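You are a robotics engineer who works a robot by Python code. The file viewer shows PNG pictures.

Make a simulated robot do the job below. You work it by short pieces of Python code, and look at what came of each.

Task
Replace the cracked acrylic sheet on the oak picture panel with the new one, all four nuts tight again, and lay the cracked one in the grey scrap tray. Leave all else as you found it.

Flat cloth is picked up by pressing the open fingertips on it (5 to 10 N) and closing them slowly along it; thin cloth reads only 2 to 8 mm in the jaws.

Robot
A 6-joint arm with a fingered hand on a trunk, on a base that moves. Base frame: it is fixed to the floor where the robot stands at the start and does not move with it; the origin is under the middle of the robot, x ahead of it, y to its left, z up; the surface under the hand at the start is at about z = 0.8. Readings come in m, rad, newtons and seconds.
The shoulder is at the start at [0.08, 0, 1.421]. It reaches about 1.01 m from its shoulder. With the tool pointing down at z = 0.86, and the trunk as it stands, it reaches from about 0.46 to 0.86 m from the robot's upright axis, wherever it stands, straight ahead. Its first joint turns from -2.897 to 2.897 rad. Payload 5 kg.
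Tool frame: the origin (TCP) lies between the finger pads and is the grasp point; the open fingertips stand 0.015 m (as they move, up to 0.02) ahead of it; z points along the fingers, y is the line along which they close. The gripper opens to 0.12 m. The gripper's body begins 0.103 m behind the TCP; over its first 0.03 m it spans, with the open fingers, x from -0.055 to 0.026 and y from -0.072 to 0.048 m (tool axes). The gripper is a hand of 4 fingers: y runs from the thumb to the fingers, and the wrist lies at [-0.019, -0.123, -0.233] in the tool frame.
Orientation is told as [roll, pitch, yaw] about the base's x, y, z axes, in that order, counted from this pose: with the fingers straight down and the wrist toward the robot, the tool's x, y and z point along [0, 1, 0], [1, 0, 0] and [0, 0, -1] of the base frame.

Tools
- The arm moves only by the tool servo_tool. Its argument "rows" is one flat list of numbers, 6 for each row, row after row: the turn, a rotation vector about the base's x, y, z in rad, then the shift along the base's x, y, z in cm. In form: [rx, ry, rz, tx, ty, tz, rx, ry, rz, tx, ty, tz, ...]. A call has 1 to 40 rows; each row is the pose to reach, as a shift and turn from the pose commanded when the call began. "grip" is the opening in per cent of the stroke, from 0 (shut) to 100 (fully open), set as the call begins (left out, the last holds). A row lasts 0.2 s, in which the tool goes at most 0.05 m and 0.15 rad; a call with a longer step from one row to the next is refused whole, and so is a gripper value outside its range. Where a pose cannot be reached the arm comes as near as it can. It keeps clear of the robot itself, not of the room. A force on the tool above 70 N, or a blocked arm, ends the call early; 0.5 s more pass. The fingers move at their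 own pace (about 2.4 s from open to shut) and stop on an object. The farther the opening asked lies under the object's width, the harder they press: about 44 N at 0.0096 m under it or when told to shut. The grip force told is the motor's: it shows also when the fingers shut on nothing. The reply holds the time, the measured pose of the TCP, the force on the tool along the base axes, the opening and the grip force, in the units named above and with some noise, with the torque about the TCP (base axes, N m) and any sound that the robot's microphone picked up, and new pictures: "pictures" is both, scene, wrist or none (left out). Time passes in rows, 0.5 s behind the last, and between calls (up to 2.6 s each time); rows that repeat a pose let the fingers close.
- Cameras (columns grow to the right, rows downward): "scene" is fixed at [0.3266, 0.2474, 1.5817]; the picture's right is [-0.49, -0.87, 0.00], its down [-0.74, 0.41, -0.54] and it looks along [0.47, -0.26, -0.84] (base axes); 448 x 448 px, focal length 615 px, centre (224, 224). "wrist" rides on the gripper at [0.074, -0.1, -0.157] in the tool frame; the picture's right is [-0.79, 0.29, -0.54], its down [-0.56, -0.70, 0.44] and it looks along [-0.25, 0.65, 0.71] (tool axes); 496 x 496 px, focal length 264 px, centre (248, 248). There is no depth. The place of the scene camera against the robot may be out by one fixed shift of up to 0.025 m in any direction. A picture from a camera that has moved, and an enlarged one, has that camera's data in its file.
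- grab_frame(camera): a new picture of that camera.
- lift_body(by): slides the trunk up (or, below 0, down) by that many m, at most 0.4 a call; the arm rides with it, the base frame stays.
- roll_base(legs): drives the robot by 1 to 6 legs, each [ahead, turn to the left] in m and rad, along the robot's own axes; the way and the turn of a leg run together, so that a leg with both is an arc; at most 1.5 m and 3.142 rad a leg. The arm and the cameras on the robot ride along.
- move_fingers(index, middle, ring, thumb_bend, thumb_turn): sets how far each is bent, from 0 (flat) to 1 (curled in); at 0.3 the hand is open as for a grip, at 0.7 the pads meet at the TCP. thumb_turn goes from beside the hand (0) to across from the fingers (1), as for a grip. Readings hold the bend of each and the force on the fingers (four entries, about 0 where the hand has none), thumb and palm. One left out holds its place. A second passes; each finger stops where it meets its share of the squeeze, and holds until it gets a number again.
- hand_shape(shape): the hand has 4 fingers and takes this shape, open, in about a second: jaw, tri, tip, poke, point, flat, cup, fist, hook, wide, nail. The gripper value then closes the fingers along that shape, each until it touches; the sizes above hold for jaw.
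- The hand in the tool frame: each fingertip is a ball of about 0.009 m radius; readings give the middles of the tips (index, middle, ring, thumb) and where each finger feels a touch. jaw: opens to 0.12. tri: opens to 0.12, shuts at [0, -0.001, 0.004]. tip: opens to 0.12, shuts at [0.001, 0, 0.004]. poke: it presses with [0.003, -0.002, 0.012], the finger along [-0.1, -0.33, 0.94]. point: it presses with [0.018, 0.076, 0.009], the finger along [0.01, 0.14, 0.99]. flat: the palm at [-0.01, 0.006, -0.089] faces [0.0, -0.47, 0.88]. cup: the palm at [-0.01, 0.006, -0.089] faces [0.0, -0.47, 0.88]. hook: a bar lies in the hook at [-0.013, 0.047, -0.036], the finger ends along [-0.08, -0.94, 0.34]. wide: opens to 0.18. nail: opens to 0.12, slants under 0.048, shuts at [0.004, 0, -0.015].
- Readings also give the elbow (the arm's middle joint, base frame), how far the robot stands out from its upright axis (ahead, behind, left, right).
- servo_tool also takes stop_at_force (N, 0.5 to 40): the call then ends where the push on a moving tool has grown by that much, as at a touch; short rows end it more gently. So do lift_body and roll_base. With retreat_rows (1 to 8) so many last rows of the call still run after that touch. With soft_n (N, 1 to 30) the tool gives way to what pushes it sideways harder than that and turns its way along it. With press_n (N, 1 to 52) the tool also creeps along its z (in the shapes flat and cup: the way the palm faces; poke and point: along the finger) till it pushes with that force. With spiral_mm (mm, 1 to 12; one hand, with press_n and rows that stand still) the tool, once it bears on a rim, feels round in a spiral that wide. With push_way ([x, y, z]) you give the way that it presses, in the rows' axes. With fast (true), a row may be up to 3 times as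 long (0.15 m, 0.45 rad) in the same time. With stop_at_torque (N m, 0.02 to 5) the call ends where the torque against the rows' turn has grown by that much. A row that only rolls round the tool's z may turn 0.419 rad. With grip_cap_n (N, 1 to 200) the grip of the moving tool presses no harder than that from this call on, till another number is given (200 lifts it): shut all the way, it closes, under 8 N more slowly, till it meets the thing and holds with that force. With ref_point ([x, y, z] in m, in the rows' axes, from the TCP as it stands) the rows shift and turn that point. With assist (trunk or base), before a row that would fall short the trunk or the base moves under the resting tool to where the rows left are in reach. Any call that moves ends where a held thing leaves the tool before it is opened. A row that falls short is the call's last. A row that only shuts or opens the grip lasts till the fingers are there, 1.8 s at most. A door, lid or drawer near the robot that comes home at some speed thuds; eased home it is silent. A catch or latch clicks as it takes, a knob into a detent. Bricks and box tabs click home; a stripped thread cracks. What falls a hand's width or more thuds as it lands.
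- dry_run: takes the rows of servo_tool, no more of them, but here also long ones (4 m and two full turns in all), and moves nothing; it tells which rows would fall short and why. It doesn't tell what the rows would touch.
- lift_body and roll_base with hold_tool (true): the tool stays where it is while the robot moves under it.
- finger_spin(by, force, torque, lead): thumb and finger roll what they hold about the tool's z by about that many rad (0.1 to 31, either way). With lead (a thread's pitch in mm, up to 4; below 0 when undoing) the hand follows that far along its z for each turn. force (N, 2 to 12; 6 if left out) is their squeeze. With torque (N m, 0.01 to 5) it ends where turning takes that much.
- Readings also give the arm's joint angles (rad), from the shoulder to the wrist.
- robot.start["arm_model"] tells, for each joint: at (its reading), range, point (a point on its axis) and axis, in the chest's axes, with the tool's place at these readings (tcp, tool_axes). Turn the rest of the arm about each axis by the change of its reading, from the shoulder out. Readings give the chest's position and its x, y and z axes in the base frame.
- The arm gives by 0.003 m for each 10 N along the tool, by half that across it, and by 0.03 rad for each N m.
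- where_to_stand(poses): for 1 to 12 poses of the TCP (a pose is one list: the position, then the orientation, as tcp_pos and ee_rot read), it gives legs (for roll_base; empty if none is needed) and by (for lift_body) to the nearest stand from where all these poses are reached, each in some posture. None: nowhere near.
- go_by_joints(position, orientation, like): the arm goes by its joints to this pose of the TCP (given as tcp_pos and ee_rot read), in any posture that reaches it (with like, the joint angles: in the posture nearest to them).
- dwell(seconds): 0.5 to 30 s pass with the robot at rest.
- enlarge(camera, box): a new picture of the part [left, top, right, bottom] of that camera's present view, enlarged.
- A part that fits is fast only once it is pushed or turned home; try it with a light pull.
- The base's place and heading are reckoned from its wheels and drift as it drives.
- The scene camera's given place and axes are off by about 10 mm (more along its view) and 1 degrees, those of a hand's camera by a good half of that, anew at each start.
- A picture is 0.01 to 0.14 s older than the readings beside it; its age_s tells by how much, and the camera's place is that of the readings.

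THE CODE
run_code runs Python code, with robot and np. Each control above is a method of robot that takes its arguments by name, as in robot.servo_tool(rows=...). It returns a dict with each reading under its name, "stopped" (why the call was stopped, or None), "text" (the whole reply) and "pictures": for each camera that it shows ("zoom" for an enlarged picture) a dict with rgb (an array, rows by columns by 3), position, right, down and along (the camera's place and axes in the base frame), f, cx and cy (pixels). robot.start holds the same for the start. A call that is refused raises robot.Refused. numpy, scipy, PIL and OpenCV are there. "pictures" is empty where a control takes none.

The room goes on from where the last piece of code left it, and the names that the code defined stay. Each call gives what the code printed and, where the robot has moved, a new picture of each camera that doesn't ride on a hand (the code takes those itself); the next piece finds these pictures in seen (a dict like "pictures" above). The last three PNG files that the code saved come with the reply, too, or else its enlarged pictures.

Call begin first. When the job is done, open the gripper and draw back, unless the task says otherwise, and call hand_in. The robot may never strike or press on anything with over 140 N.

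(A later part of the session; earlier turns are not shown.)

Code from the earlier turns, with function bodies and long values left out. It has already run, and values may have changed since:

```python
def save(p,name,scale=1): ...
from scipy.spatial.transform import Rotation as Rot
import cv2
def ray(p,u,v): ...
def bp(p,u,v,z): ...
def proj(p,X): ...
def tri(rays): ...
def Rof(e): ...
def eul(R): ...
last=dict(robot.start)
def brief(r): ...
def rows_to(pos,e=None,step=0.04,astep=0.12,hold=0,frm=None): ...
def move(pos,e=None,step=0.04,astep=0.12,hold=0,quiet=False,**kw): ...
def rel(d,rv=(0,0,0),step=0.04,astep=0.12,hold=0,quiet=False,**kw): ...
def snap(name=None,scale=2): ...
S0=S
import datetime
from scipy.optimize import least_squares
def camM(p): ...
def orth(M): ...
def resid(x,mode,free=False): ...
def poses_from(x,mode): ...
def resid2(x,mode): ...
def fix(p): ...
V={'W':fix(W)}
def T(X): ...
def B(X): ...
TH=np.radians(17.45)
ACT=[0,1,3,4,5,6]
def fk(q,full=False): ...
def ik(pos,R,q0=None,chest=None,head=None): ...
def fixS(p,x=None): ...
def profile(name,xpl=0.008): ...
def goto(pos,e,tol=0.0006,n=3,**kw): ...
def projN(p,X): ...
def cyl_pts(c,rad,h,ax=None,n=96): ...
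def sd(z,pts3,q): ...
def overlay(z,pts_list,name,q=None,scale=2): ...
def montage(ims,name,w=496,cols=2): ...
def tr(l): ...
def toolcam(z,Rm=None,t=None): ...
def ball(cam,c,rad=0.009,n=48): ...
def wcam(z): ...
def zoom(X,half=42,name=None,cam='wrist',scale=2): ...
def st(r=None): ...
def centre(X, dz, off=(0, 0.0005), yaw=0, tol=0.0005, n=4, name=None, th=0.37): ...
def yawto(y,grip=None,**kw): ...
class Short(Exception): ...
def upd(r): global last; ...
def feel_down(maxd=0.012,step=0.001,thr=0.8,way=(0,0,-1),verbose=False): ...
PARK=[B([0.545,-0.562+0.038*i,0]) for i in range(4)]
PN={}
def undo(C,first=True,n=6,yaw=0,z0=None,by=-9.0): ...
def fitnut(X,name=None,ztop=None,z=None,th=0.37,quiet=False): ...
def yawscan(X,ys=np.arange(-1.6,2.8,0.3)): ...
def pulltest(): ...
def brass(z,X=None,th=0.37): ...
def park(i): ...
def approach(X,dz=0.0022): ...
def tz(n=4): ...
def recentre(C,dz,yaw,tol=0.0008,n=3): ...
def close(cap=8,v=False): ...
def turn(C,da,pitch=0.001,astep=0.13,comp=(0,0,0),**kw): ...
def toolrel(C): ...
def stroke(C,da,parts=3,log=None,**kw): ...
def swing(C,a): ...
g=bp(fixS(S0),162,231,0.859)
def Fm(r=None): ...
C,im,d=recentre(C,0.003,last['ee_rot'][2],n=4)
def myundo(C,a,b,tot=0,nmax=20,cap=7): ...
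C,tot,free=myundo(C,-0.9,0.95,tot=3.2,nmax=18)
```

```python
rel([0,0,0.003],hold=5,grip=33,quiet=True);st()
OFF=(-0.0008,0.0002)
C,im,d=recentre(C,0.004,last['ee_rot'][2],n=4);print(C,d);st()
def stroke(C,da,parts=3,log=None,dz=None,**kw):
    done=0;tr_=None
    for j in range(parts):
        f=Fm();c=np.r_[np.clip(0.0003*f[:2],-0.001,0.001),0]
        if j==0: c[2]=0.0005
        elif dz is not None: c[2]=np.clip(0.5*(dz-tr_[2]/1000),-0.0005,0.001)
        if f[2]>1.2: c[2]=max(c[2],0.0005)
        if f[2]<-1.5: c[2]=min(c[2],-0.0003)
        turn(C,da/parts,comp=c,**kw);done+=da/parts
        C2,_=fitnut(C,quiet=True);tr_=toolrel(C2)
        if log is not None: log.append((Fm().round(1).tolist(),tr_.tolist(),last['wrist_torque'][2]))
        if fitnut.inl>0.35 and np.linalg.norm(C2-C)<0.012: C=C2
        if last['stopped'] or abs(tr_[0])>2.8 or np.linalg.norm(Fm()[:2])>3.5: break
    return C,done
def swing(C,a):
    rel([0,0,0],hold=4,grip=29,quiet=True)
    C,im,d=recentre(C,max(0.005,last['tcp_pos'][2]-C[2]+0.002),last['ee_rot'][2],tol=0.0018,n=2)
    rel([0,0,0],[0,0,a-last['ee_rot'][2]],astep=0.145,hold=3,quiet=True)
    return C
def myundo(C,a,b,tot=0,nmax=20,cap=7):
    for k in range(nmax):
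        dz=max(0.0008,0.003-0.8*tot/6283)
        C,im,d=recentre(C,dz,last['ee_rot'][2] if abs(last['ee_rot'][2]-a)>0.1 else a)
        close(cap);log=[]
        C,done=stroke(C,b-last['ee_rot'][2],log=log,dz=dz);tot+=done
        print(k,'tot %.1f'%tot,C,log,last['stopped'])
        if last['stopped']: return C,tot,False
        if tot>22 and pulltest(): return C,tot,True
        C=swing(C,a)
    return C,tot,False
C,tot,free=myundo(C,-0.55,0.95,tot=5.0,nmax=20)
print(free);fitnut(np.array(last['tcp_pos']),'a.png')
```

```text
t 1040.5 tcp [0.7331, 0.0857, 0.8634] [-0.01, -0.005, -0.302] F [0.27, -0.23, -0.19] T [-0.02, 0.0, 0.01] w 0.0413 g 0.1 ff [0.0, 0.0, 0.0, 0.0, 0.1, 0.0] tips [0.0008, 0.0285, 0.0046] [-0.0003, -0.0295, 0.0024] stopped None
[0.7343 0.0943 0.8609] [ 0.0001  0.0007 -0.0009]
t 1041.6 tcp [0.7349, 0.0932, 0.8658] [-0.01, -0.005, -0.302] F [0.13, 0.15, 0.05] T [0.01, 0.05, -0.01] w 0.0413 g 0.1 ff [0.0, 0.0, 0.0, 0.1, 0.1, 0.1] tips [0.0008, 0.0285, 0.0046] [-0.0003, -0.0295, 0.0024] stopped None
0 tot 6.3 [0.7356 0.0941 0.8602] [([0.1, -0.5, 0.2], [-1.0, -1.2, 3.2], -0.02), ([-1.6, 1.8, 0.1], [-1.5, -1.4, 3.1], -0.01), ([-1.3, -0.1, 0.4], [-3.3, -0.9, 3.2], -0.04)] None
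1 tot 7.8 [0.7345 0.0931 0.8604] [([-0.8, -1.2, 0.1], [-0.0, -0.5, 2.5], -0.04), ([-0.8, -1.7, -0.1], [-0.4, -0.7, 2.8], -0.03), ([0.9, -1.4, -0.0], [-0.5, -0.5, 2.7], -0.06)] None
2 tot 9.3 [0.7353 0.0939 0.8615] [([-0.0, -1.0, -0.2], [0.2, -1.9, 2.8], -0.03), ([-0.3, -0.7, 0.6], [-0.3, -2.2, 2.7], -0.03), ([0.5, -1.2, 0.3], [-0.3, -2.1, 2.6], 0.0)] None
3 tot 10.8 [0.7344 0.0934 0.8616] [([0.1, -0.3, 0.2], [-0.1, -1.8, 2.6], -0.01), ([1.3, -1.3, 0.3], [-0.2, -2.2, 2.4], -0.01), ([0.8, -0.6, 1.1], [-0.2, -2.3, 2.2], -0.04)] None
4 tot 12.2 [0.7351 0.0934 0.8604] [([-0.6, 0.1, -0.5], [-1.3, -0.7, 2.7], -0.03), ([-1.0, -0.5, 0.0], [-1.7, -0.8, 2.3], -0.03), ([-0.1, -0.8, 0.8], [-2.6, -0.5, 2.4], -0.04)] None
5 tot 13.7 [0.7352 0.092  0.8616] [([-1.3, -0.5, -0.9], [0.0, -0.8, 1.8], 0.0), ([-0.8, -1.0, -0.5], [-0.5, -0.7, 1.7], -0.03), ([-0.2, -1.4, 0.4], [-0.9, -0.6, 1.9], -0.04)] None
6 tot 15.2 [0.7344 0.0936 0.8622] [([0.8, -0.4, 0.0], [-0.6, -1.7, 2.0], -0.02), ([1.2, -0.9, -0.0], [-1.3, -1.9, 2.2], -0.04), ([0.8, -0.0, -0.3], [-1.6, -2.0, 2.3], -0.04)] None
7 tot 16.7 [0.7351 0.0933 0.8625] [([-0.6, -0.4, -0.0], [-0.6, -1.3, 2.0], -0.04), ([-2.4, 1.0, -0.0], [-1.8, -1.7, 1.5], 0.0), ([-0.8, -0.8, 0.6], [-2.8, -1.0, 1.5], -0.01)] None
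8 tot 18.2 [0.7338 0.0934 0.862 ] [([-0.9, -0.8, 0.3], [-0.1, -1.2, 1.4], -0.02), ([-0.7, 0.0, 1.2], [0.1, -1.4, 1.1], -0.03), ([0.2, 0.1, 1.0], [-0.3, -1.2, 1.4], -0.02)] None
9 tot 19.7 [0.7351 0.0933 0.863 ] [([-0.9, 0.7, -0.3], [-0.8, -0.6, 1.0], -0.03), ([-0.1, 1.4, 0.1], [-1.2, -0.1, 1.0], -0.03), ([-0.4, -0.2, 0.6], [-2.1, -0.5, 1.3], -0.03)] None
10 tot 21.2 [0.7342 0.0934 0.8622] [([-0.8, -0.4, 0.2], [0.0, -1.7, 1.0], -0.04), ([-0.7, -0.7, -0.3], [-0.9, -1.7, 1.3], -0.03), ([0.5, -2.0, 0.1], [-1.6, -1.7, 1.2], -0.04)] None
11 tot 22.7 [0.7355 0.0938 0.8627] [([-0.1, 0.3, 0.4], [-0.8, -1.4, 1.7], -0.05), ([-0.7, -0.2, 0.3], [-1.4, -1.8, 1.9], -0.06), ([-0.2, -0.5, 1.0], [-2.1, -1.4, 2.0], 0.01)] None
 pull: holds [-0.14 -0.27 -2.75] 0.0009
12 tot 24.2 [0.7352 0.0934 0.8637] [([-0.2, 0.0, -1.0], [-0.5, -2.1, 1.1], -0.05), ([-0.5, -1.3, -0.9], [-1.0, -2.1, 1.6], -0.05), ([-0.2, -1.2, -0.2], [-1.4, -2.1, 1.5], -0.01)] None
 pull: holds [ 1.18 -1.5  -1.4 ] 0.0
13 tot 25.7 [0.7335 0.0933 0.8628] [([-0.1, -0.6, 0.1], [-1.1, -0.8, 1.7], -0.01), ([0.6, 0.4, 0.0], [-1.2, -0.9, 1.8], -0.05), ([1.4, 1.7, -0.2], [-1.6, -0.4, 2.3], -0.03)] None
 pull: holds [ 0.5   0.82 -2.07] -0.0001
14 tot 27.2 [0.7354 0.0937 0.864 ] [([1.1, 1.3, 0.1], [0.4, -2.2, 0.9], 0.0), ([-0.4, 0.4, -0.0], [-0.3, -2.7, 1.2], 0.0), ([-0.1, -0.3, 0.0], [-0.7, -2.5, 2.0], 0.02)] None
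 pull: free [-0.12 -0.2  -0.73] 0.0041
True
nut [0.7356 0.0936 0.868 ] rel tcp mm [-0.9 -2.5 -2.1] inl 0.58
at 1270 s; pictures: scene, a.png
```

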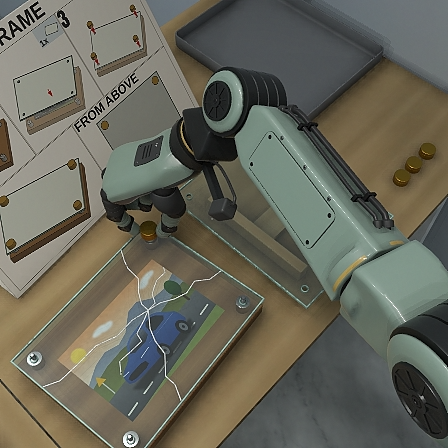

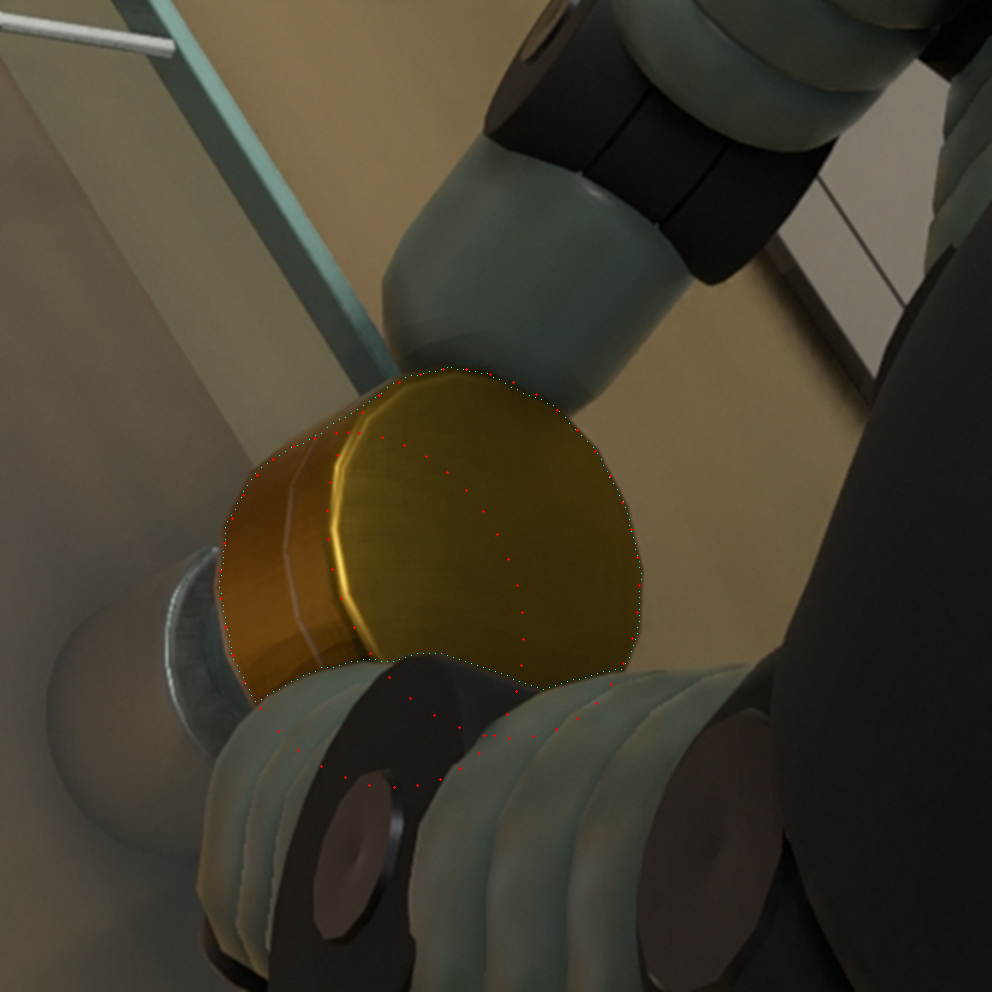

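```python
park(3)
move([0.60,-0.05,0.95],[0,0,0],quiet=True)
goto([0.54,0.10,0.97],[0,0,0],n=0);upd(robot.dwell(seconds=0.5))
p=wcam(snap('a.png'))
print(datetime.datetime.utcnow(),PN)
```

```text
nut [0.7327 0.0969 0.8983] rel tcp mm [-2.4 -0.8 -2.6] inl 0.55
Traceback (most recent call last):
  File "code45", line 2, in <module>
    park(3)
    ~~~~^^^
  File "code35", line 4, in park
    Ch,im=fitnut(np.array(last['tcp_pos']));assert last['width']>0.013 and last['grip_force']>3
                                                   ^^^^^^^^^^^^^^^^^^^^^^^^^^^^^^^^^^^^^^^^^^^^
AssertionError
at 1274 s; pictures: scene, 991_zoom.png
```

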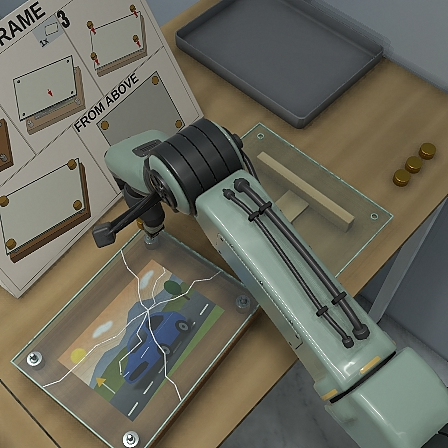

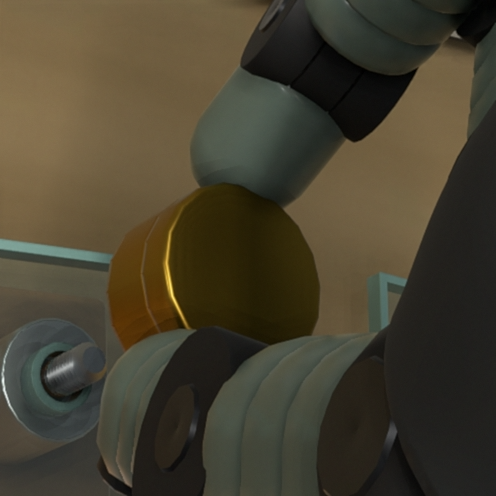

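```python
st();upd(robot.dwell(seconds=0.6));st()
```

```text
t 1274.3 tcp [0.7351, 0.0977, 0.9009] [0.0, -0.004, 0.005] F [0.33, -0.08, -0.59] T [0.01, 0.01, 0.0] w 0.0178 g 2.5 ff [3.4, 0.1, 0.0, 0.0, 3.3, 0.0] tips [0.0025, 0.0179, 0.0051] [-0.0004, -0.022, 0.0032] stopped None
    touch : [[-0.0003, 0.0104, 0.0055], None, None, [-0.0009, -0.0149, 0.0038]]
t 1274.9 tcp [0.7351, 0.0976, 0.9009] [0.0, -0.004, 0.005] F [-0.2, 0.15, -0.55] T [-0.01, 0.02, 0.03] w 0.0175 g 2.9 ff [3.4, 0.1, 0.1, 0.0, 3.6, 0.0] tips [0.0025, 0.0179, 0.0051] [-0.0004, -0.022, 0.0032] stopped None
    touch : [[-0.0003, 0.0109, 0.0064], None, None, [-0.0004, -0.0141, 0.0043]]
at 1275 s; pictures: scene
```

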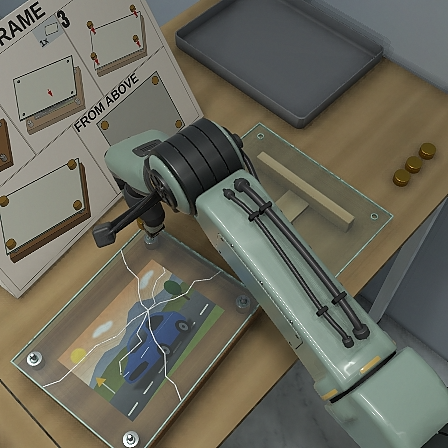

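```python
move([0.66,-0.05,0.89],[0,0,0],step=0.02,quiet=True);st()
p=PARK[3]
goto([p[0],p[1],0.865],[0,0,0],n=0,step=0.02);st()
goto([p[0],p[1],0.823],[0,0,0],n=1,step=0.012)
assert feel_down()
rel([0,0,0.0005],hold=5,grip=32,quiet=True)
rel([0,0,0.02],step=0.005,hold=1,quiet=True)
PN[3],im=fitnut([p[0]-0.002,p[1],0.815],'b.png')
rel([0,0,0.08],quiet=True)
move([0.60,-0.05,0.95],[0,0,0],quiet=True)
goto([0.54,0.10,0.97],[0,0,0],n=0);upd(robot.dwell(seconds=0.5))
p=wcam(snap('a.png'))
print(PN)
```

```text
t 1277.2 tcp [0.6613, -0.0516, 0.8896] [0.0, 0.005, -0.003] F [-0.4, 0.0, -0.3] T [-0.02, 0.0, -0.02] w 0.0175 g 2.9 ff [3.4, 0.0, 0.0, 0.0, 3.3, 0.1] tips [0.0025, 0.0179, 0.0051] [-0.0004, -0.022, 0.0032] stopped None
    touch : [[0.0001, 0.011, 0.0062], None, None, [-0.0013, -0.0143, 0.0038]]
{'t': 1280.0, 'stopped': None, 'tcp_pos': [0.6528, -0.2638, 0.8667], 'ee_rot': [-0.003, -0.006, -0.003], 'ft_force': [0.6, 0.7, -0.8], 'wrist_torque': [-0.02, 0.02, -0.03], 'width': 0.0175, 'grip_force': 2.8}
t 1280.0 tcp [0.6528, -0.2638, 0.8667] [-0.003, -0.006, -0.003] F [0.6, 0.7, -0.8] T [-0.02, 0.02, -0.03] w 0.0175 g 2.8 ff [3.3, 0.0, 0.0, 0.0, 3.4, 0.0] tips [0.0025, 0.0179, 0.0051] [-0.0004, -0.022, 0.0032] stopped None
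    touch : [[-0.0003, 0.0113, 0.0057], None, None, [-0.0007, -0.014, 0.0043]]
{'t': 1281.5, 'stopped': None, 'tcp_pos': [0.6551, -0.2645, 0.8233], 'ee_rot': [-0.002, 0.0, 0.008], 'ft_force': [-0.4, 0.2, 0.3], 'wrist_torque': [0.01, 0.0, -0.01], 'width': 0.0175, 'grip_force': 2.7}
touch [0.6564, -0.2633, 0.8157] [-0.1   0.03  0.81]
nut [ 0.652  -0.2623  0.8155] rel tcp mm [ -3.9  -0.3 -21. ] inl 0.7
{'t': 1296.9, 'stopped': None, 'tcp_pos': [0.5411, 0.0996, 0.9704], 'ee_rot': [0.006, -0.001, -0.005], 'ft_force': [0.2, 0.2, -0.4], 'wrist_torque': [0.03, -0.04, 0.01], 'width': 0.0394, 'grip_force': 0.0}
view 15
{0: array([ 0.6844, -0.3717,  0.8144]), 1: array([ 0.6729, -0.3347,  0.8152]), 2: array([ 0.6621, -0.3022,  0.815 ]), 3: array([ 0.652 , -0.2623,  0.8155])}
at 1297 s; pictures: scene, b.png, a.png
```

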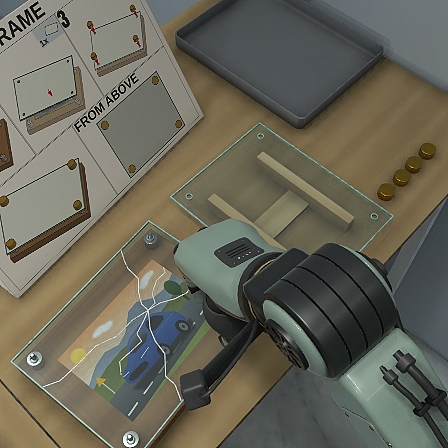

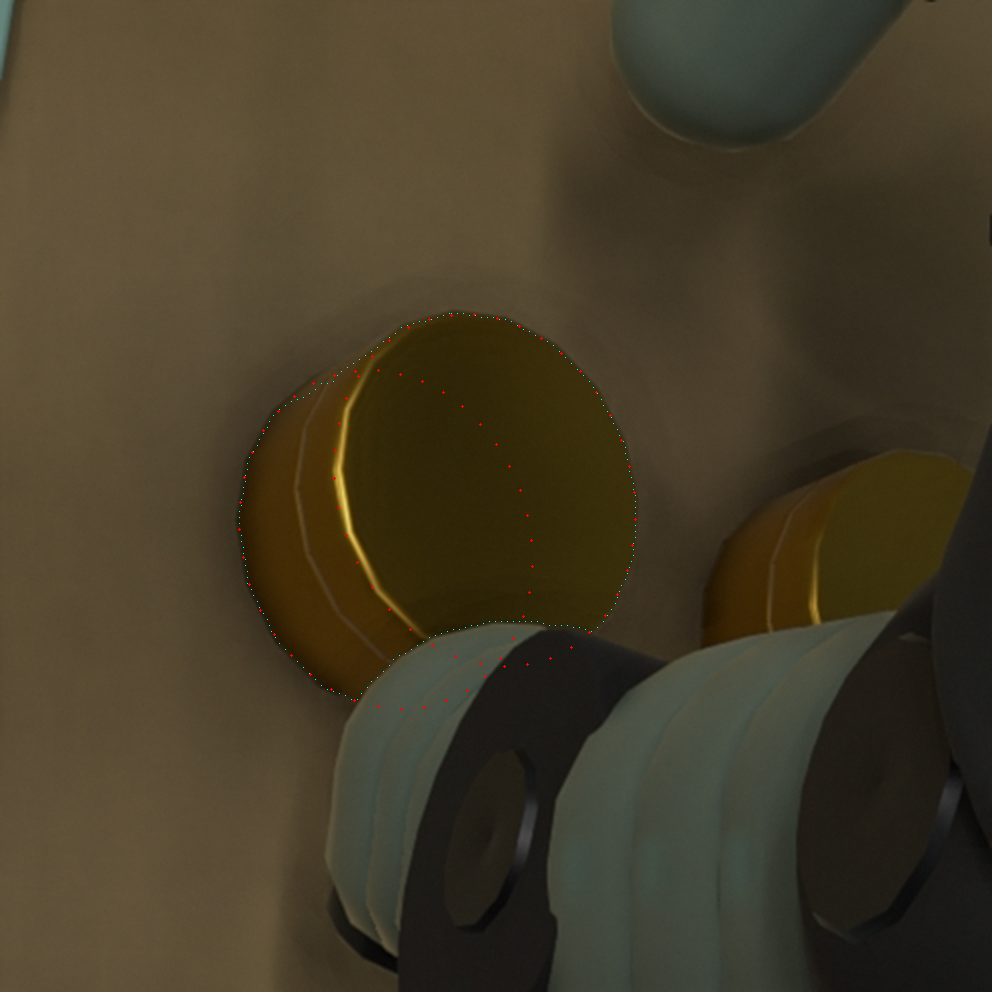

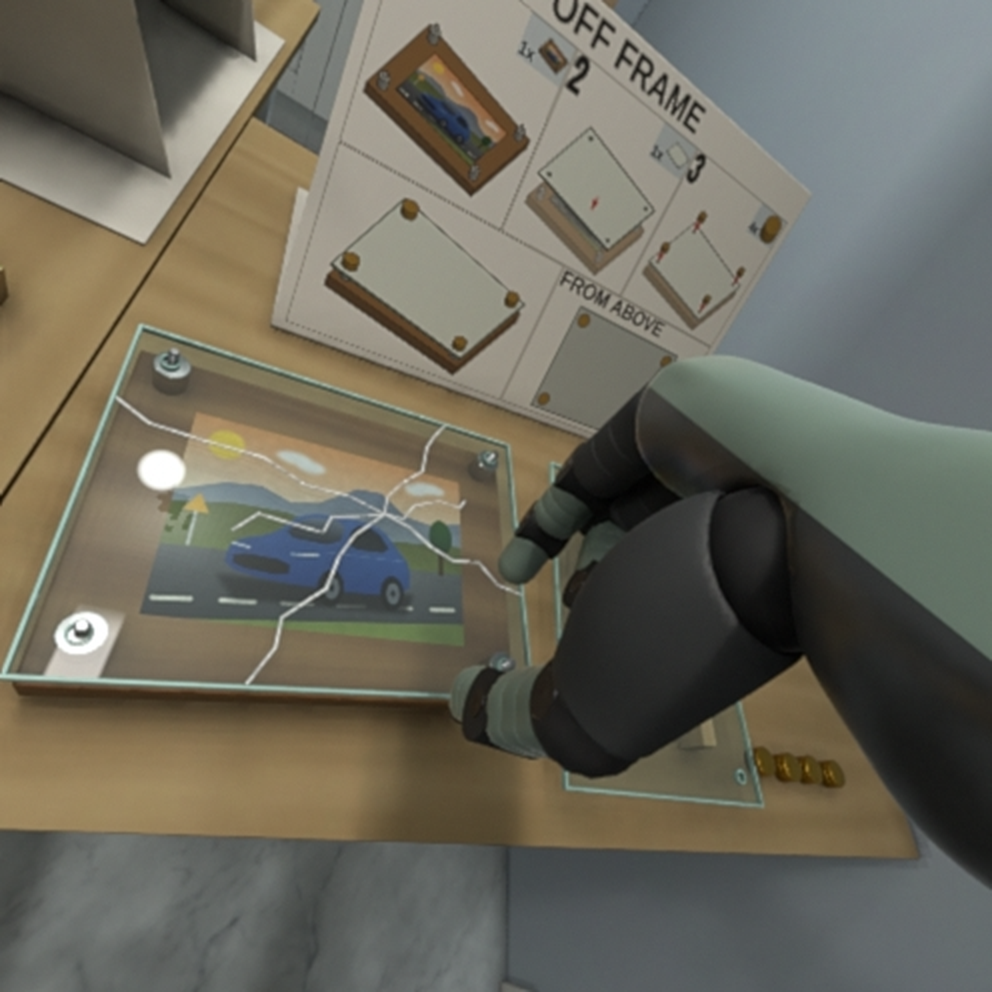

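```python
V[15]=p
for n,(u,v) in dict(FL=(141,325),NL=(2,679),FR=(510,445)).items(): X=bp(p,u/2,v/2,0.846);print(n,X,T(X))
Sx=fixS(S0)
for n,(u,v) in dict(FL=(10,361),FR=(149,221)).items(): X=bp(Sx,u,v,0.845);print('scene',n,X,T(X))
print('piece1',[T(bp(V['W'],u/2,v/2,0.818))[:2] for u,v in [(191,443),(262,462),(215,588),(133,570)]])
print('piece2',[T(bp(V['W'],u/2,v/2,0.818))[:2] for u,v in [(64,717),(172,728),(80,992),(0,850)]])
print('piece3',[T(bp(V['W'],u/2,v/2,0.818))[:2] for u,v in [(72,430),(32,492),(0,405)]])
print(tri([ray(V['W'],262/2,462/2),ray(V[14],78/2,199/2)]))
def Rpinch(head,phi,roll=0):
    # tool z heading 'head' (base yaw), pitched down by phi, fingers under, thumb on top
    z=np.array([np.cos(head)*np.cos(phi),np.sin(head)*np.cos(phi),-np.sin(phi)])
    y=np.array([-np.cos(head)*np.sin(phi),-np.sin(head)*np.sin(phi),-np.cos(phi)])
    R=np.array([np.cross(y,z),y,z]).T
    return R@Rot.from_euler('z',roll).as_matrix()
def iks(pos,R,chest=None,head=None,n=14):
    rng=np.random.default_rng(0);out=[]
    for i in range(n):
        q0=np.array([-0.3,0.4,0,1.4,rng.uniform(-2.8,2.8),rng.uniform(-1.9,1.9),rng.uniform(-2.9,2.9)])
        q,e=ik(pos,R,q0,chest,head)
        if e<1e-3 and not any(np.abs(q-o).max()<0.05 for o in out): out.append(q)
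    return out
for phi in (0.45,0.0):
  for cz in (1.47,1.35,1.25):
    print('left edge',phi,cz,[q[ACT].round(2) for q in iks([0.572,0.272,0.843 if phi else 0.88],Rpinch(np.radians(22-90),phi),[0,0,cz],0)])
for cz in (1.47,1.35):
    print('new near edge',cz,[q[ACT].round(2) for q in iks(B([0.52,-0.30,0.83]),Rpinch(TH,0.5),[0,0,cz],0)])
for cz in (1.3,1.15,1.0):
    print('tray',cz,[q[ACT].round(2) for q in iks(B([0.76,-0.57,0.86]),Rpinch(TH,0.4),[0,0,cz],0)])
```

```text
FL [0.6572 0.3232 0.846 ] [0.7238 0.1112 0.846 ]
NL [0.4733 0.243  0.846 ] [0.5244 0.0899 0.846 ]
FR [0.761  0.0842 0.846 ] [ 0.7512 -0.1479  0.846 ]
scene FL [0.6574 0.3231 0.845 ] [0.724  0.1111 0.845 ]
scene FR [0.7594 0.0855 0.845 ] [ 0.7501 -0.1461  0.845 ]
piece1 [array([0.747 , 0.2329]), array([0.7508, 0.1857]), array([0.6492, 0.1876]), array([0.6489, 0.2333])]
piece2 [array([0.5659, 0.2344]), array([0.5666, 0.1848]), array([0.4586, 0.1853]), array([0.5093, 0.2357])]
piece3 [array([0.7283, 0.2957]), array([0.6808, 0.2963]), array([0.7299, 0.3327])]
(array([0.6552, 0.402 , 0.8238]), [0.0015949633950353734, 0.0015949633950354035])
left edge 0.45 1.47 [array([-0.75,  0.78,  0.45, -0.45, -1.42, -1.09]), array([-0.75,  0.78,  0.45,  2.7 ,  1.42,  2.05])]
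left edge 0.45 1.35 [array([-0.75,  0.65,  1.05, -0.46, -1.85, -1.3 ]), array([-0.75,  0.65,  1.05,  2.68,  1.85,  1.85])]
left edge 0.45 1.25 []
left edge 0.0 1.47 []
left edge 0.0 1.35 [array([-0.86,  0.82,  0.58, -0.82, -1.83, -1.13]), array([-0.86,  0.82,  0.58,  2.32,  1.83,  2.01])]
left edge 0.0 1.25 []
new near edge 1.47 [array([ 0.41,  0.03,  1.61, -2.86,  1.32, -0.74]), array([ 0.41,  0.03,  1.61,  0.28, -1.32,  2.41])]
new near edge 1.35 [array([ 0.41,  0.07,  1.92,  0.27, -1.66,  2.5 ])]
tray 1.3 []
tray 1.15 [array([ 0.49,  1.23,  0.5 , -2.77,  1.36, -0.81]), array([ 0.49,  1.23,  0.5 ,  0.37, -1.36,  2.34])]
tray 1.0 [array([ 0.49,  1.41,  0.54, -2.78,  1.57, -0.72]), array([ 0.49,  1.41,  0.54,  0.37, -1.57,  2.42])]
at 1297 s; pictures: none, as the robot has not moved
```

```python
HL=np.radians(23.5-90)
EL=np.array([(0.6572+0.4733)/2,(0.3232+0.243)/2,0.843])
print(EL,T(EL))
def ikA(pos,R,chest,head,q0):
    return ik(pos,R,q0,chest,head)
for bu,bv in [(0,0),(0.07,0),(0.07,0.1),(0.0,0.15),(0.07,0.2),(0.07,-0.1)]:
    for cz in (1.52,1.45,1.38):
        b=B([bu,bv,0]);hd=TH;out=[]
        for phi,z in [(0.5,0.843),(0.0,0.88),(-0.2,0.92)]:
            q,e=ik([EL[0],EL[1],z],Rpinch(HL,phi),[-0.5,0.6,0,1.0,-0.6,-1.7,-1.2],[b[0],b[1],cz],hd)
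            out.append((q[[3,5]].round(2).tolist(),round(e,3)))
        print(bu,bv,cz,out)
```

```text
[0.5653 0.2831 0.843 ] [0.6241 0.1006 0.843 ]
0 0 1.52 [([0.21, -1.2], np.float64(0.003)), ([0.21, -1.38], np.float64(0.041)), ([0.21, -1.5], np.float64(0.048))]
0 0 1.45 [([0.83, -1.59], np.float64(0.0)), ([0.21, -1.53], np.float64(0.015)), ([0.21, -1.64], np.float64(0.023))]
0 0 1.38 [([1.09, -1.8], np.float64(0.0)), ([0.58, -1.78], np.float64(0.0)), ([0.32, -1.8], np.float64(0.0))]
0.07 0 1.52 [([0.9, -1.53], np.float64(0.0)), ([0.21, -1.49], np.float64(0.014)), ([0.21, -1.62], np.float64(0.022))]
0.07 0 1.45 [([1.19, -1.75], np.float64(0.0)), ([0.69, -1.78], np.float64(0.0)), ([0.51, -1.85], np.float64(0.0))]
0.07 0 1.38 [([1.39, -1.93], np.float64(0.0)), ([1.03, -1.96], np.float64(0.0)), ([0.94, -2.01], np.float64(0.004))]
0.07 0.1 1.52 [([1.1, -1.52], np.float64(0.0)), ([0.61, -1.56], np.float64(0.0)), ([0.4, -1.63], np.float64(0.0))]
0.07 0.1 1.45 [([1.35, -1.73], np.float64(0.0)), ([1.03, -1.76], np.float64(0.0)), ([0.95, -1.83], np.float64(0.0))]
0.07 0.1 1.38 [([1.54, -1.91], np.float64(0.0)), ([1.28, -1.9], np.float64(0.0)), ([1.23, -1.94], np.float64(0.0))]
0.0 0.15 1.52 [([0.78, -1.36], np.float64(0.0)), ([0.21, -1.32], np.float64(0.011)), ([0.21, -1.44], np.float64(0.017))]
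0.0 0.15 1.45 [([1.1, -1.59], np.float64(0.0)), ([0.75, -1.59], np.float64(0.0)), ([0.65, -1.65], np.float64(0.0))]
0.0 0.15 1.38 [([1.31, -1.78], np.float64(0.0)), ([1.07, -1.75], np.float64(0.0)), ([1.01, -1.79], np.float64(0.0))]
0.07 0.2 1.52 [([1.19, -1.47], np.float64(0.0)), ([0.87, -1.5], np.float64(0.0)), ([0.79, -1.58], np.float64(0.0))]
0.07 0.2 1.45 [([1.43, -1.66], np.float64(0.0)), ([1.2, -1.66], np.float64(0.0)), ([1.15, -1.71], np.float64(0.0))]
0.07 0.2 1.38 [([1.61, -1.84], np.float64(0.0)), ([1.43, -1.79], np.float64(0.0)), ([1.39, -1.81], np.float64(0.0))]
0.07 -0.1 1.52 [([0.41, -1.37], np.float64(0.0)), ([0.21, -1.48], np.float64(0.043)), ([0.21, -1.62], np.float64(0.053))]
0.07 -0.1 1.45 [([0.9, -1.7], np.float64(0.0)), ([0.21, -1.64], np.float64(0.018)), ([0.21, -1.76], np.float64(0.027))]
0.07 -0.1 1.38 [([1.14, -1.9], np.float64(0.0)), ([0.52, -1.89], np.float64(0.0)), ([0.21, -1.9], np.float64(0.004))]
at 1297 s; pictures: none, as the robot has not moved
```

```python
def Rnow(): return Rof(last['ee_rot'])
def path(poses,step=0.035,astep=0.11,hold=2,dry=False,**kw):
    # poses: list of (pos,R); rows are relative to the present measured pose
    p0=np.array(last['tcp_pos']);Ra=Rnow();rows=[];pp,Rp=p0,Ra
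    for p,R in poses:
        p=np.array(p,float);rv=Rot.from_matrix(R@Rp.T).as_rotvec()
        n=int(max(1,np.ceil(np.linalg.norm(p-pp)/step),np.ceil(np.linalg.norm(rv)/astep)))
        for i in range(1,n+1):
            Ri=Rot.from_rotvec(rv*i/n).as_matrix()@Rp
            rows+=list(Rot.from_matrix(Ri@Ra.T).as_rotvec())+list((pp+(p-pp)*i/n-p0)*100)
        pp,Rp=p,R
    rows=[float(x) for x in rows]
    d=robot.dry_run(rows=rows)
    if dry or not d['text'].startswith('every row'):
        print(d['text'][:400])
        if dry: return
        raise Short('dry run')
    rows+=rows[-6:]*hold
    r=upd(robot.servo_tool(rows=rows,**kw))
    print('tcp',r['tcp_pos'],'head/phi/roll',hpr(),'q',r['joint angles'],'F',Fm(),r['stopped'])
    return r
def hpr(R=None):
    R=Rnow() if R is None else R
    z=R[:,2];phi=np.arctan2(-z[2],np.hypot(z[0],z[1]));h=np.arctan2(z[1],z[0])
    ro=Rot.from_matrix(Rpinch(h,phi).T@R).as_rotvec()[2]
    return np.degrees([h,phi,ro]).round(1)
D2R=np.pi/180
HL=(23.5-90)*D2R;hv=np.array([np.cos(HL),np.sin(HL),0]);xv=Rpinch(HL,0)[:,0]
upd(robot.hand_shape(shape='jaw'))
rel([0,0,0.05],hold=2,grip=16,quiet=True)
path([([0.55,0.22,0.96],Rof([0,0,1.0])),([0.55,0.28,0.95],Rpinch(HL,75*D2R))])
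upd(robot.lift_body(by=-0.085,hold_tool=True));st()
pre=EL-0.04*hv;pre[2]=0.915
path([(pre,Rpinch(HL,27*D2R))])
print(last['text'])
p=wcam(snap('a.png'))
```

```text
tcp [0.5486, 0.2793, 0.9521] head/phi/roll [-65.8  74.9   0.4] q [-0.431, 0.501, 0.0, 1.431, 0.403, -1.894, -1.417] F [-0.47  0.14 -0.04] None
out of reach, approached as far as the arm can row 1
Traceback (most recent call last):
  File "code50", line 33, in <module>
    upd(robot.lift_body(by=-0.085,hold_tool=True));st()
    ~~~^^^^^^^^^^^^^^^^^^^^^^^^^^^^^^^^^^^^^^^^^^^
  File "code26", line 8, in upd
    print(k,r[k]); raise Short(str(r[k]))
                   ^^^^^^^^^^^^^^^^^^^^^^
Short: row 1
at 1307 s; pictures: scene
```

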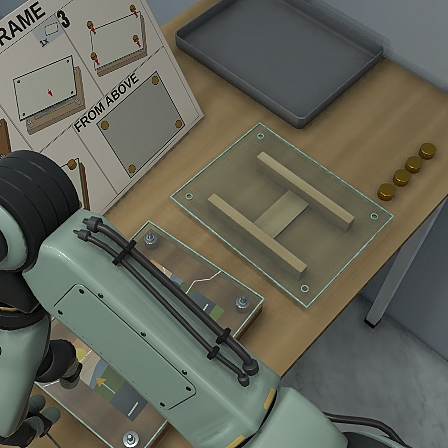

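```python
print(last['text'])
pre=EL-0.04*hv
for cz in (1.47,1.43,1.40,1.38):
    out=[]
    for phi,z in [(60,0.92),(45,0.90),(27,0.90),(27,0.86),(27,0.843)]:
        q,e=ik([pre[0],pre[1],z],Rpinch(HL,phi*D2R),None,[0,0,cz],0);out.append((q[[3,5]].round(2).tolist(),float(round(e,3))))
    for phi,z in [(15,0.87),(5,0.88),(-5,0.90),(-10,0.92)]:
        X=EL+0.03*hv
        q,e=ik([X[0],X[1],z],Rpinch(HL,phi*D2R),None,[0,0,cz],0);out.append((q[[3,5]].round(2).tolist(),float(round(e,3))))
    print(cz,out)
```

```text
t: 1306.6
tcp_pos: [0.5486, 0.2796, 0.9519]
ee_rot: [-0.006, 0.262, 1.984]
ft_force: [-0.6, -0.2, -0.1]
wrist_torque: [0.0, 0.01, -0.01]
width: 0.0204
grip_force: 0.0
shape: jaw
bend: [0.64, 0.64, 0.63, 0.63, 1.0]
finger forces: [0.0, 0.0, 0.1, 0.0, 0.1, 0.0]
fingertips: [[0.0068, 0.0176, 0.0037], [-0.0138, 0.0184, 0.0049], [-0.0348, 0.0198, -0.0008], [0.0004, -0.0196, 0.0031]]
joint angles: [-0.431, 0.536, 0.0, 1.511, 0.422, -2.0, -1.367]
elbow: [0.2974, 0.1032, 1.0852]
out of reach, approached as far as the arm can: row 1
trunk travel left (down, up): [-0.697, 0.143]
robot x, y, heading: [-0.0015, 0.0027, -0.001]
stands out: [0.649, 0.296, 0.364, 0.338]
chest position: [-0.0001, 0.0002, 1.4168]
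chest axes: [[1.0, 0.0, -0.0001], [0.0, 1.0, -0.0001], [0.0001, 0.0001, 1.0]]
1.47 [([1.23, -1.77], 0.0), ([1.06, -1.71], 0.0), ([0.74, -1.65], 0.0), ([0.45, -1.47], 0.0), ([0.21, -1.32], 0.002), ([0.28, -1.44], 0.0), ([0.21, -1.46], 0.014), ([0.21, -1.53], 0.026), ([0.21, -1.59], 0.028)]
1.43 [([1.32, -1.87], 0.0), ([1.17, -1.82], 0.0), ([0.9, -1.78], 0.0), ([0.74, -1.65], 0.0), ([0.64, -1.58], 0.0), ([0.7, -1.66], 0.0), ([0.21, -1.54], 0.001), ([0.21, -1.61], 0.012), ([0.21, -1.66], 0.014)]
1.4 [([1.38, -1.95], 0.0), ([1.24, -1.9], 0.0), ([1.0, -1.86], 0.0), ([0.87, -1.75], 0.0), ([0.8, -1.7], 0.0), ([0.85, -1.76], 0.0), ([0.61, -1.73], 0.0), ([0.21, -1.67], 0.002), ([0.21, -1.72], 0.005)]
1.38 [([1.41, -2.0], 0.0), ([1.28, -1.95], 0.0), ([1.05, -1.91], 0.0), ([0.94, -1.81], 0.0), ([0.88, -1.76], 0.0), ([0.92, -1.81], 0.0), ([0.73, -1.79], 0.0), ([0.48, -1.79], 0.0), ([0.38, -1.81], 0.0)]
at 1307 s; pictures: none, as the robot has not moved
```

```python
pre[2]=0.895
path([([0.55,0.29,0.925],Rpinch(HL,68*D2R)),(pre,Rpinch(HL,45*D2R)),(pre,Rpinch(HL,27*D2R))])
upd(robot.lift_body(by=1.385-last['chest position'][2],hold_tool=True));st()
upd(robot.dwell(seconds=0.6));print(last['text'])
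p=wcam(snap('a.png'))
```

```text
tcp [0.5512, 0.3188, 0.893] head/phi/roll [-66.6  27.1   0.2] q [-0.827, 0.696, 0.0, 0.927, -0.424, -1.796, -1.21] F [ 0.14 -0.22 -0.15] None
t 1310.8 tcp [0.5511, 0.3189, 0.8932] [-0.007, 1.098, 1.97] F [0.0, -0.3, -0.6] T [0.0, 0.01, -0.02] w 0.0204 g 0.0 ff [0.0, 0.0, 0.0, 0.1, 0.0, 0.0] tips [0.0068, 0.0176, 0.0037] [0.0004, -0.0196, 0.0031] stopped None
t: 1311.4
tcp_pos: [0.5511, 0.319, 0.893]
ee_rot: [-0.007, 1.098, 1.97]
ft_force: [1.0, 0.7, 1.0]
mean force: [0.49, -0.12, -0.1]
wrist_torque: [0.01, 0.01, 0.0]
width: 0.0204
grip_force: 0.0
shape: jaw
bend: [0.64, 0.64, 0.63, 0.63, 1.0]
finger forces: [0.0, 0.0, 0.1, 0.0, 0.0, 0.0]
fingertips: [[0.0068, 0.0176, 0.0037], [-0.0138, 0.0184, 0.0049], [-0.0348, 0.0198, -0.0008], [0.0004, -0.0196, 0.0031]]
joint angles: [-0.827, 0.695, 0.0, 1.021, -0.435, -1.88, -1.25]
elbow: [0.2775, 0.2123, 1.0955]
trunk travel left (down, up): [-0.665, 0.175]
robot x, y, heading: [-0.0015, 0.0027, -0.001]
stands out: [0.592, 0.296, 0.531, 0.338]
chest position: [0.0002, 0.0003, 1.386]
chest axes: [[1.0, 0.0, -0.0001], [0.0, 1.0, -0.0002], [0.0001, 0.0002, 1.0]]
view 16
at 1311 s; pictures: scene, a.png
```

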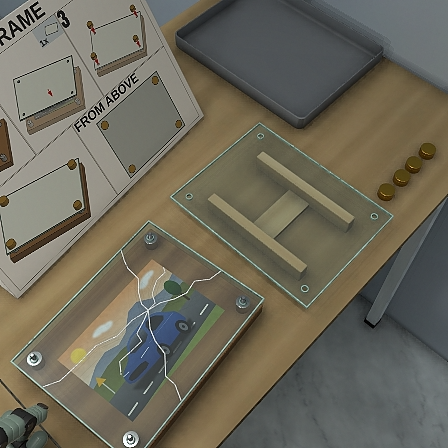

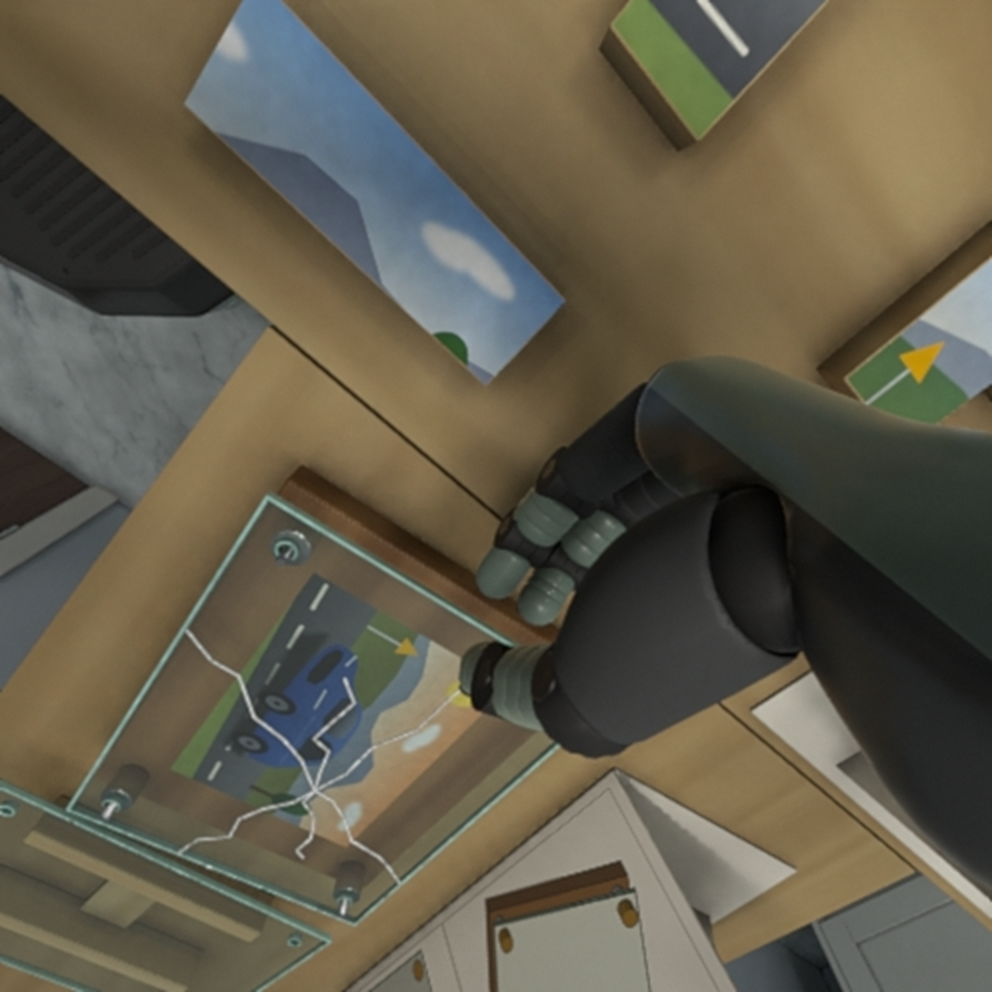

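```python
from scipy.ndimage import map_coordinates
SL,SW=0.259,0.199   # centre lines of the teal edges (long, short), refined below
HANDPOLY=np.array([(992,410),(720,340),(640,365),(520,470),(465,570),(500,625),(450,650),(455,715),(600,770),(800,680),(992,910)])/2
def teal(p):
    im=np.asarray(p['rgb']).astype(np.float32)
    return np.clip((im[...,1]+im[...,2])/2-im[...,0],-60,80)
def sheet_pts(pose,n=40,L=None,Wd=None):
    L=SL if L is None else L;Wd=SW if Wd is None else Wd
    t=np.linspace(-0.47,0.47,n);o=np.ones(n)
    loc=np.r_[np.c_[t*L,o*Wd/2,0*o],np.c_[t*L,-o*Wd/2,0*o],np.c_[o*L/2,t*Wd,0*o],np.c_[-o*L/2,t*Wd,0*o]]
    tan=np.r_[np.tile([1,0,0],(2*n,1)),np.tile([0,1,0],(2*n,1))]
    R=Rot.from_euler('xyz',pose[3:6]).as_matrix()
    return loc@R.T+pose[:3],tan@R.T
def sheet_loc(pose,loc): return np.atleast_2d(loc)@Rot.from_euler('xyz',pose[3:6]).as_matrix().T+pose[:3]
def edge_obs(cam,pose,rng,wrist=True):
    X,Tn=sheet_pts(pose);u=projN(cam,X);t=projN(cam,X+Tn*0.001)-u;t/=np.linalg.norm(t,axis=1,keepdims=True);nrm=np.c_[-t[:,1],t[:,0]]
    A=teal(cam);N=A.shape[0];s=np.arange(-rng-4,rng+4.01,0.25);out=[]
    dep=(X-cam['position'])@cam['along']
    for i in range(len(u)):
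        if dep[i]<0.03 or u[i].min()<4 or u[i].max()>N-4: continue
        if wrist and cam['f']<300 and cv2.pointPolygonTest(HANDPOLY.astype(np.float32),(float(u[i,0]),float(u[i,1])),True)>-2: continue
        prof=np.mean([map_coordinates(A,[u[i,1]-0.5+s*nrm[i,1]+k*t[i,1],u[i,0]-0.5+s*nrm[i,0]+k*t[i,0]],order=1,mode='nearest') for k in (-1,0,1)],0)
        k=16;rid=prof[k:-k]-np.maximum(prof[:-2*k],prof[2*k:]);j=int(np.argmax(rid-0.5*abs(s[k:-k])))
        if rid[j]<10 or prof[j+k]<0: continue
        seg=prof[j:j+2*k+1];w=np.clip(seg-(prof[j+k]-0.6*rid[j]),0,None);c=(w*s[j:j+2*k+1]).sum()/w.sum()
        out.append((i,u[i]+c*nrm[i],nrm[i]))
    return out
def fitsheet(cams,pose,free=(0,1,2,3,4,5),rngs=(10,5,2,2),name=None,dims=False,wts=None):
    pose=np.array(pose,float);free=list(free);LW=[SL,SW]
    for rg in rngs:
        ob=[edge_obs(c,pose,rg,wrist=c['rgb'].shape[0]==496) for c in cams]
        def f(x):
            ps=pose.copy();ps[free]=x[:len(free)]
            X,_=sheet_pts(ps,L=x[-2] if dims else None,Wd=x[-1] if dims else None);r=[]
            for k,(c,o) in enumerate(zip(cams,ob)):
                if not o: continue
                u=projN(c,X[[a[0] for a in o]]);r.append(((u-np.array([a[1] for a in o]))*np.array([a[2] for a in o])).sum(1)*(1 if wts is None else wts[k]))
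            return np.concatenate(r)
        x0=np.r_[pose[free],LW] if dims else pose[free]
        s=least_squares(f,x0,loss='cauchy',f_scale=max(0.4,rg/5),x_scale=0.001);pose[free]=s.x[:len(free)]
        if dims: LW=s.x[-2:]
    print('sheet',pose[:3],'rpy deg',np.degrees(pose[3:]).round(2),'n',[np.bincount([a[0]//40 for a in o],minlength=4).tolist() for o in ob],'res',np.median(abs(s.fun)).round(2),LW if dims else '')
    if name: overlay(cams[0],[sheet_pts(pose)[0]],name)
    return pose
V[16]=p
SP=np.r_[0.617,0.164,0.8445,0,0,HL]   # x axis: long side, pointing away from the hand
SP=fitsheet([p],SP,name='a.png')
fitsheet([p],SP,free=(0,1,2,5))
fitsheet([V[15]],SP);fitsheet([V[15],V[16]],SP,dims=True)
fitsheet([fixS(seen['scene'])],SP,free=(0,1,5))
print(tri([ray(V[16],487/2,385/2),ray(V['W'],172/2,728/2)]),[T(bp(p,u/2,v/2,0.823))[:2] for u,v in [(487,385),(565,300),(845,380),(697,140)]])
```

```text
sheet [0.6176 0.1624 0.845 ] rpy deg [ -0.34  -0.07 -66.71] n [[33, 40, 32, 24]] res 0.05 
sheet [0.6176 0.1624 0.845 ] rpy deg [ -0.34  -0.07 -66.71] n [[33, 40, 32, 24]] res 0.05 
sheet [0.6172 0.1641 0.8454] rpy deg [ -0.59   0.43 -66.42] n [[35, 31, 4, 40]] res 0.03 
sheet [0.6159 0.1641 0.8469] rpy deg [ -0.17   0.12 -66.58] n [[35, 31, 4, 39], [33, 40, 33, 24]] res 0.09 [0.2576 0.1971]
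sheet [0.6178 0.1641 0.845 ] rpy deg [ -0.34  -0.07 -66.53] n [[40, 36, 40, 33]] res 0.89 
(array([0.4854, 0.3461, 0.8133]), [0.0003087303013870551, 0.00030873030138707795]) [array([0.5652, 0.1863]), array([0.5649, 0.2343]), array([0.6784, 0.2953]), array([0.5603, 0.3061])]
at 1311 s; pictures: a.png
```

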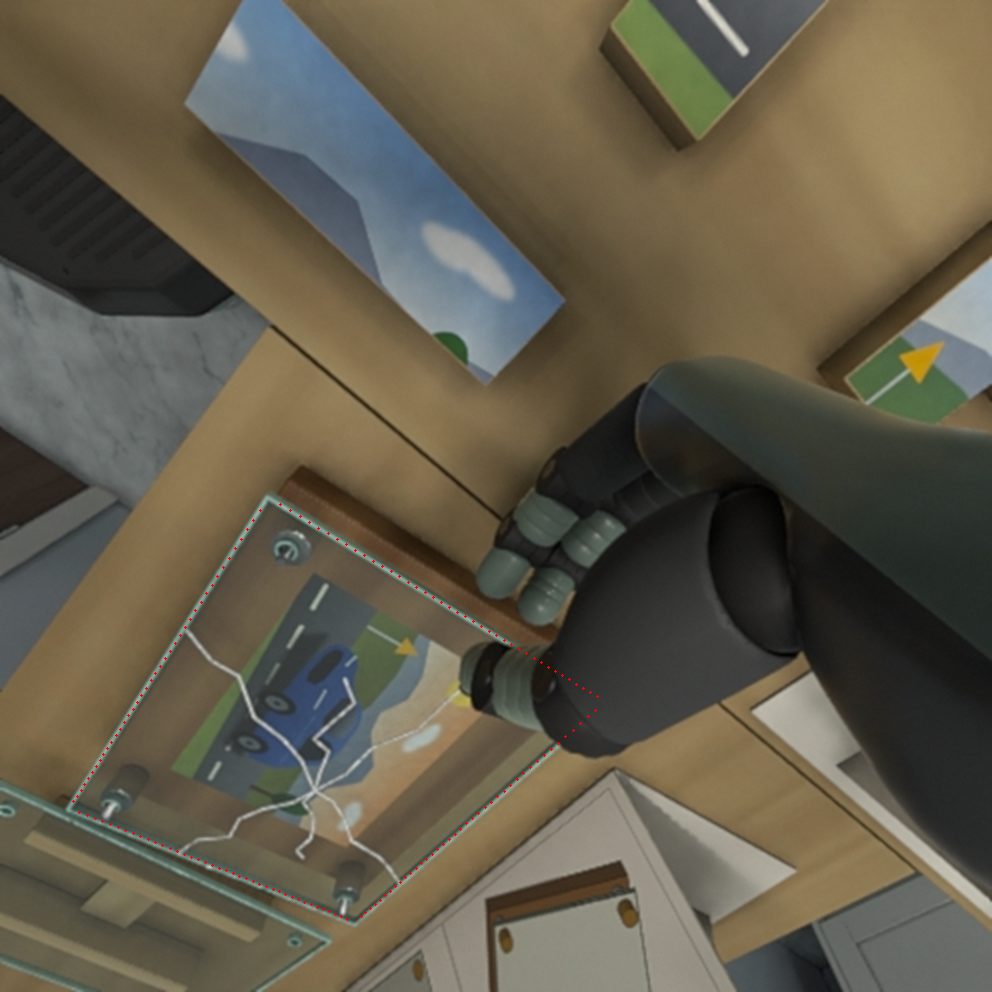

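```python
SL,SW=0.258,0.198
def view():
    r=robot.grab_frame(camera='wrist');p=r['pictures']['wrist'];p['tcp']=last['tcp_pos'];p['e']=last['ee_rot'];return wcam(p)
def tips():
    return np.array(last['fingertips'])@Rnow().T+last['tcp_pos']
def tips_in(pose):
    # fingertips in sheet frame: depth from near edge, side, height over mid-plane (mm)
    R=Rot.from_euler('xyz',pose[3:6]).as_matrix();return (((tips()-pose[:3])@R+[0.13,0,0])*1000).round(1)
def look(pose,name=None,**kw):
    p=view();ps=fitsheet([p],pose,name=name,**kw);print('tips (depth,side,height)',tips_in(ps).tolist());return ps
SP=look(SP)
HL=SP[5];hv=np.array([np.cos(HL),np.sin(HL),0]);xv=Rpinch(HL,0)[:,0]
EL=sheet_loc(SP,[-0.13,0,0])[0];print(EL)
X=EL-0.011*hv+0.005*xv
path([([X[0],X[1],0.875],Rpinch(HL,32*D2R))],step=0.01,hold=3)
SP=look(SP)
for i in range(4):
    h=tips_in(SP)[:2,2].max()
    dz=max(-0.008,(-12.5-h)/1000)
    if dz>-0.001: break
    rel([0,0,dz],step=0.003,hold=3,quiet=True);print(Fm(),last['finger forces'],last['tcp_pos'])
    SP=look(SP,'a.png')
    if np.linalg.norm(Fm())>1.5: break
zoom(np.array(last['tcp_pos'])+[0,0,-0.01],half=60,name='b.png')
```

```text
sheet [0.6167 0.1634 0.8461] rpy deg [ -0.34  -0.02 -66.7 ] n [[33, 40, 34, 24]] res 0.05 
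tips (depth,side,height) [[-43.6, -5.6, 29.6], [-42.8, 15.0, 28.5], [-48.5, 36.0, 30.0], [-27.1, 0.4, 63.0]]
[0.5653 0.2828 0.846 ]
tcp [0.5559, 0.29, 0.8746] head/phi/roll [-66.7  31.6   0. ] q [-0.763, 0.621, 0.0, 1.136, -0.367, -1.871, -1.306] F [-0.01 -0.34 -0.04] None
sheet [0.6165 0.1621 0.8464] rpy deg [ -0.36  -0.14 -66.67] n [[33, 40, 38, 18]] res 0.05 
tips (depth,side,height) [[-17.5, -11.8, 11.5], [-16.9, 8.8, 10.3], [-22.5, 29.8, 12.3], [1.5, -5.7, 43.5]]
[ 0.18 -0.08 -0.21] [0.1, 0.0, 0.0, 0.0, 0.0, 0.0] [0.5551, 0.2904, 0.8682]
sheet [0.6163 0.1634 0.8475] rpy deg [ -0.29  -0.13 -66.55] n [[33, 40, 31, 18]] res 0.05 
tips (depth,side,height) [[-16.9, -12.4, 4.1], [-16.3, 8.2, 2.9], [-21.9, 29.2, 4.8], [2.1, -6.3, 36.1]]
[ 0.2   0.01 -0.15] [0.1, 0.0, 0.0, 0.1, 0.0, 0.1] [0.5568, 0.2917, 0.8597]
sheet [0.6174 0.1644 0.8469] rpy deg [ -0.26  -0.14 -66.66] n [[33, 40, 24, 20]] res 0.05 
tips (depth,side,height) [[-17.0, -11.9, -3.8], [-16.4, 8.7, -5.0], [-22.0, 29.7, -3.1], [2.0, -5.7, 28.2]]
[0.29 0.36 0.01] [0.0, 0.0, 0.0, 0.0, 0.1, 0.1] [0.5573, 0.2904, 0.8518]
sheet [0.6166 0.1634 0.8471] rpy deg [ -0.29  -0.12 -66.67] n [[32, 40, 14, 19]] res 0.05 
tips (depth,side,height) [[-16.2, -10.8, -12.0], [-15.6, 9.8, -13.2], [-21.2, 30.8, -11.3], [2.8, -4.7, 20.0]]
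at 1317 s; pictures: scene, a.png, b.png
```

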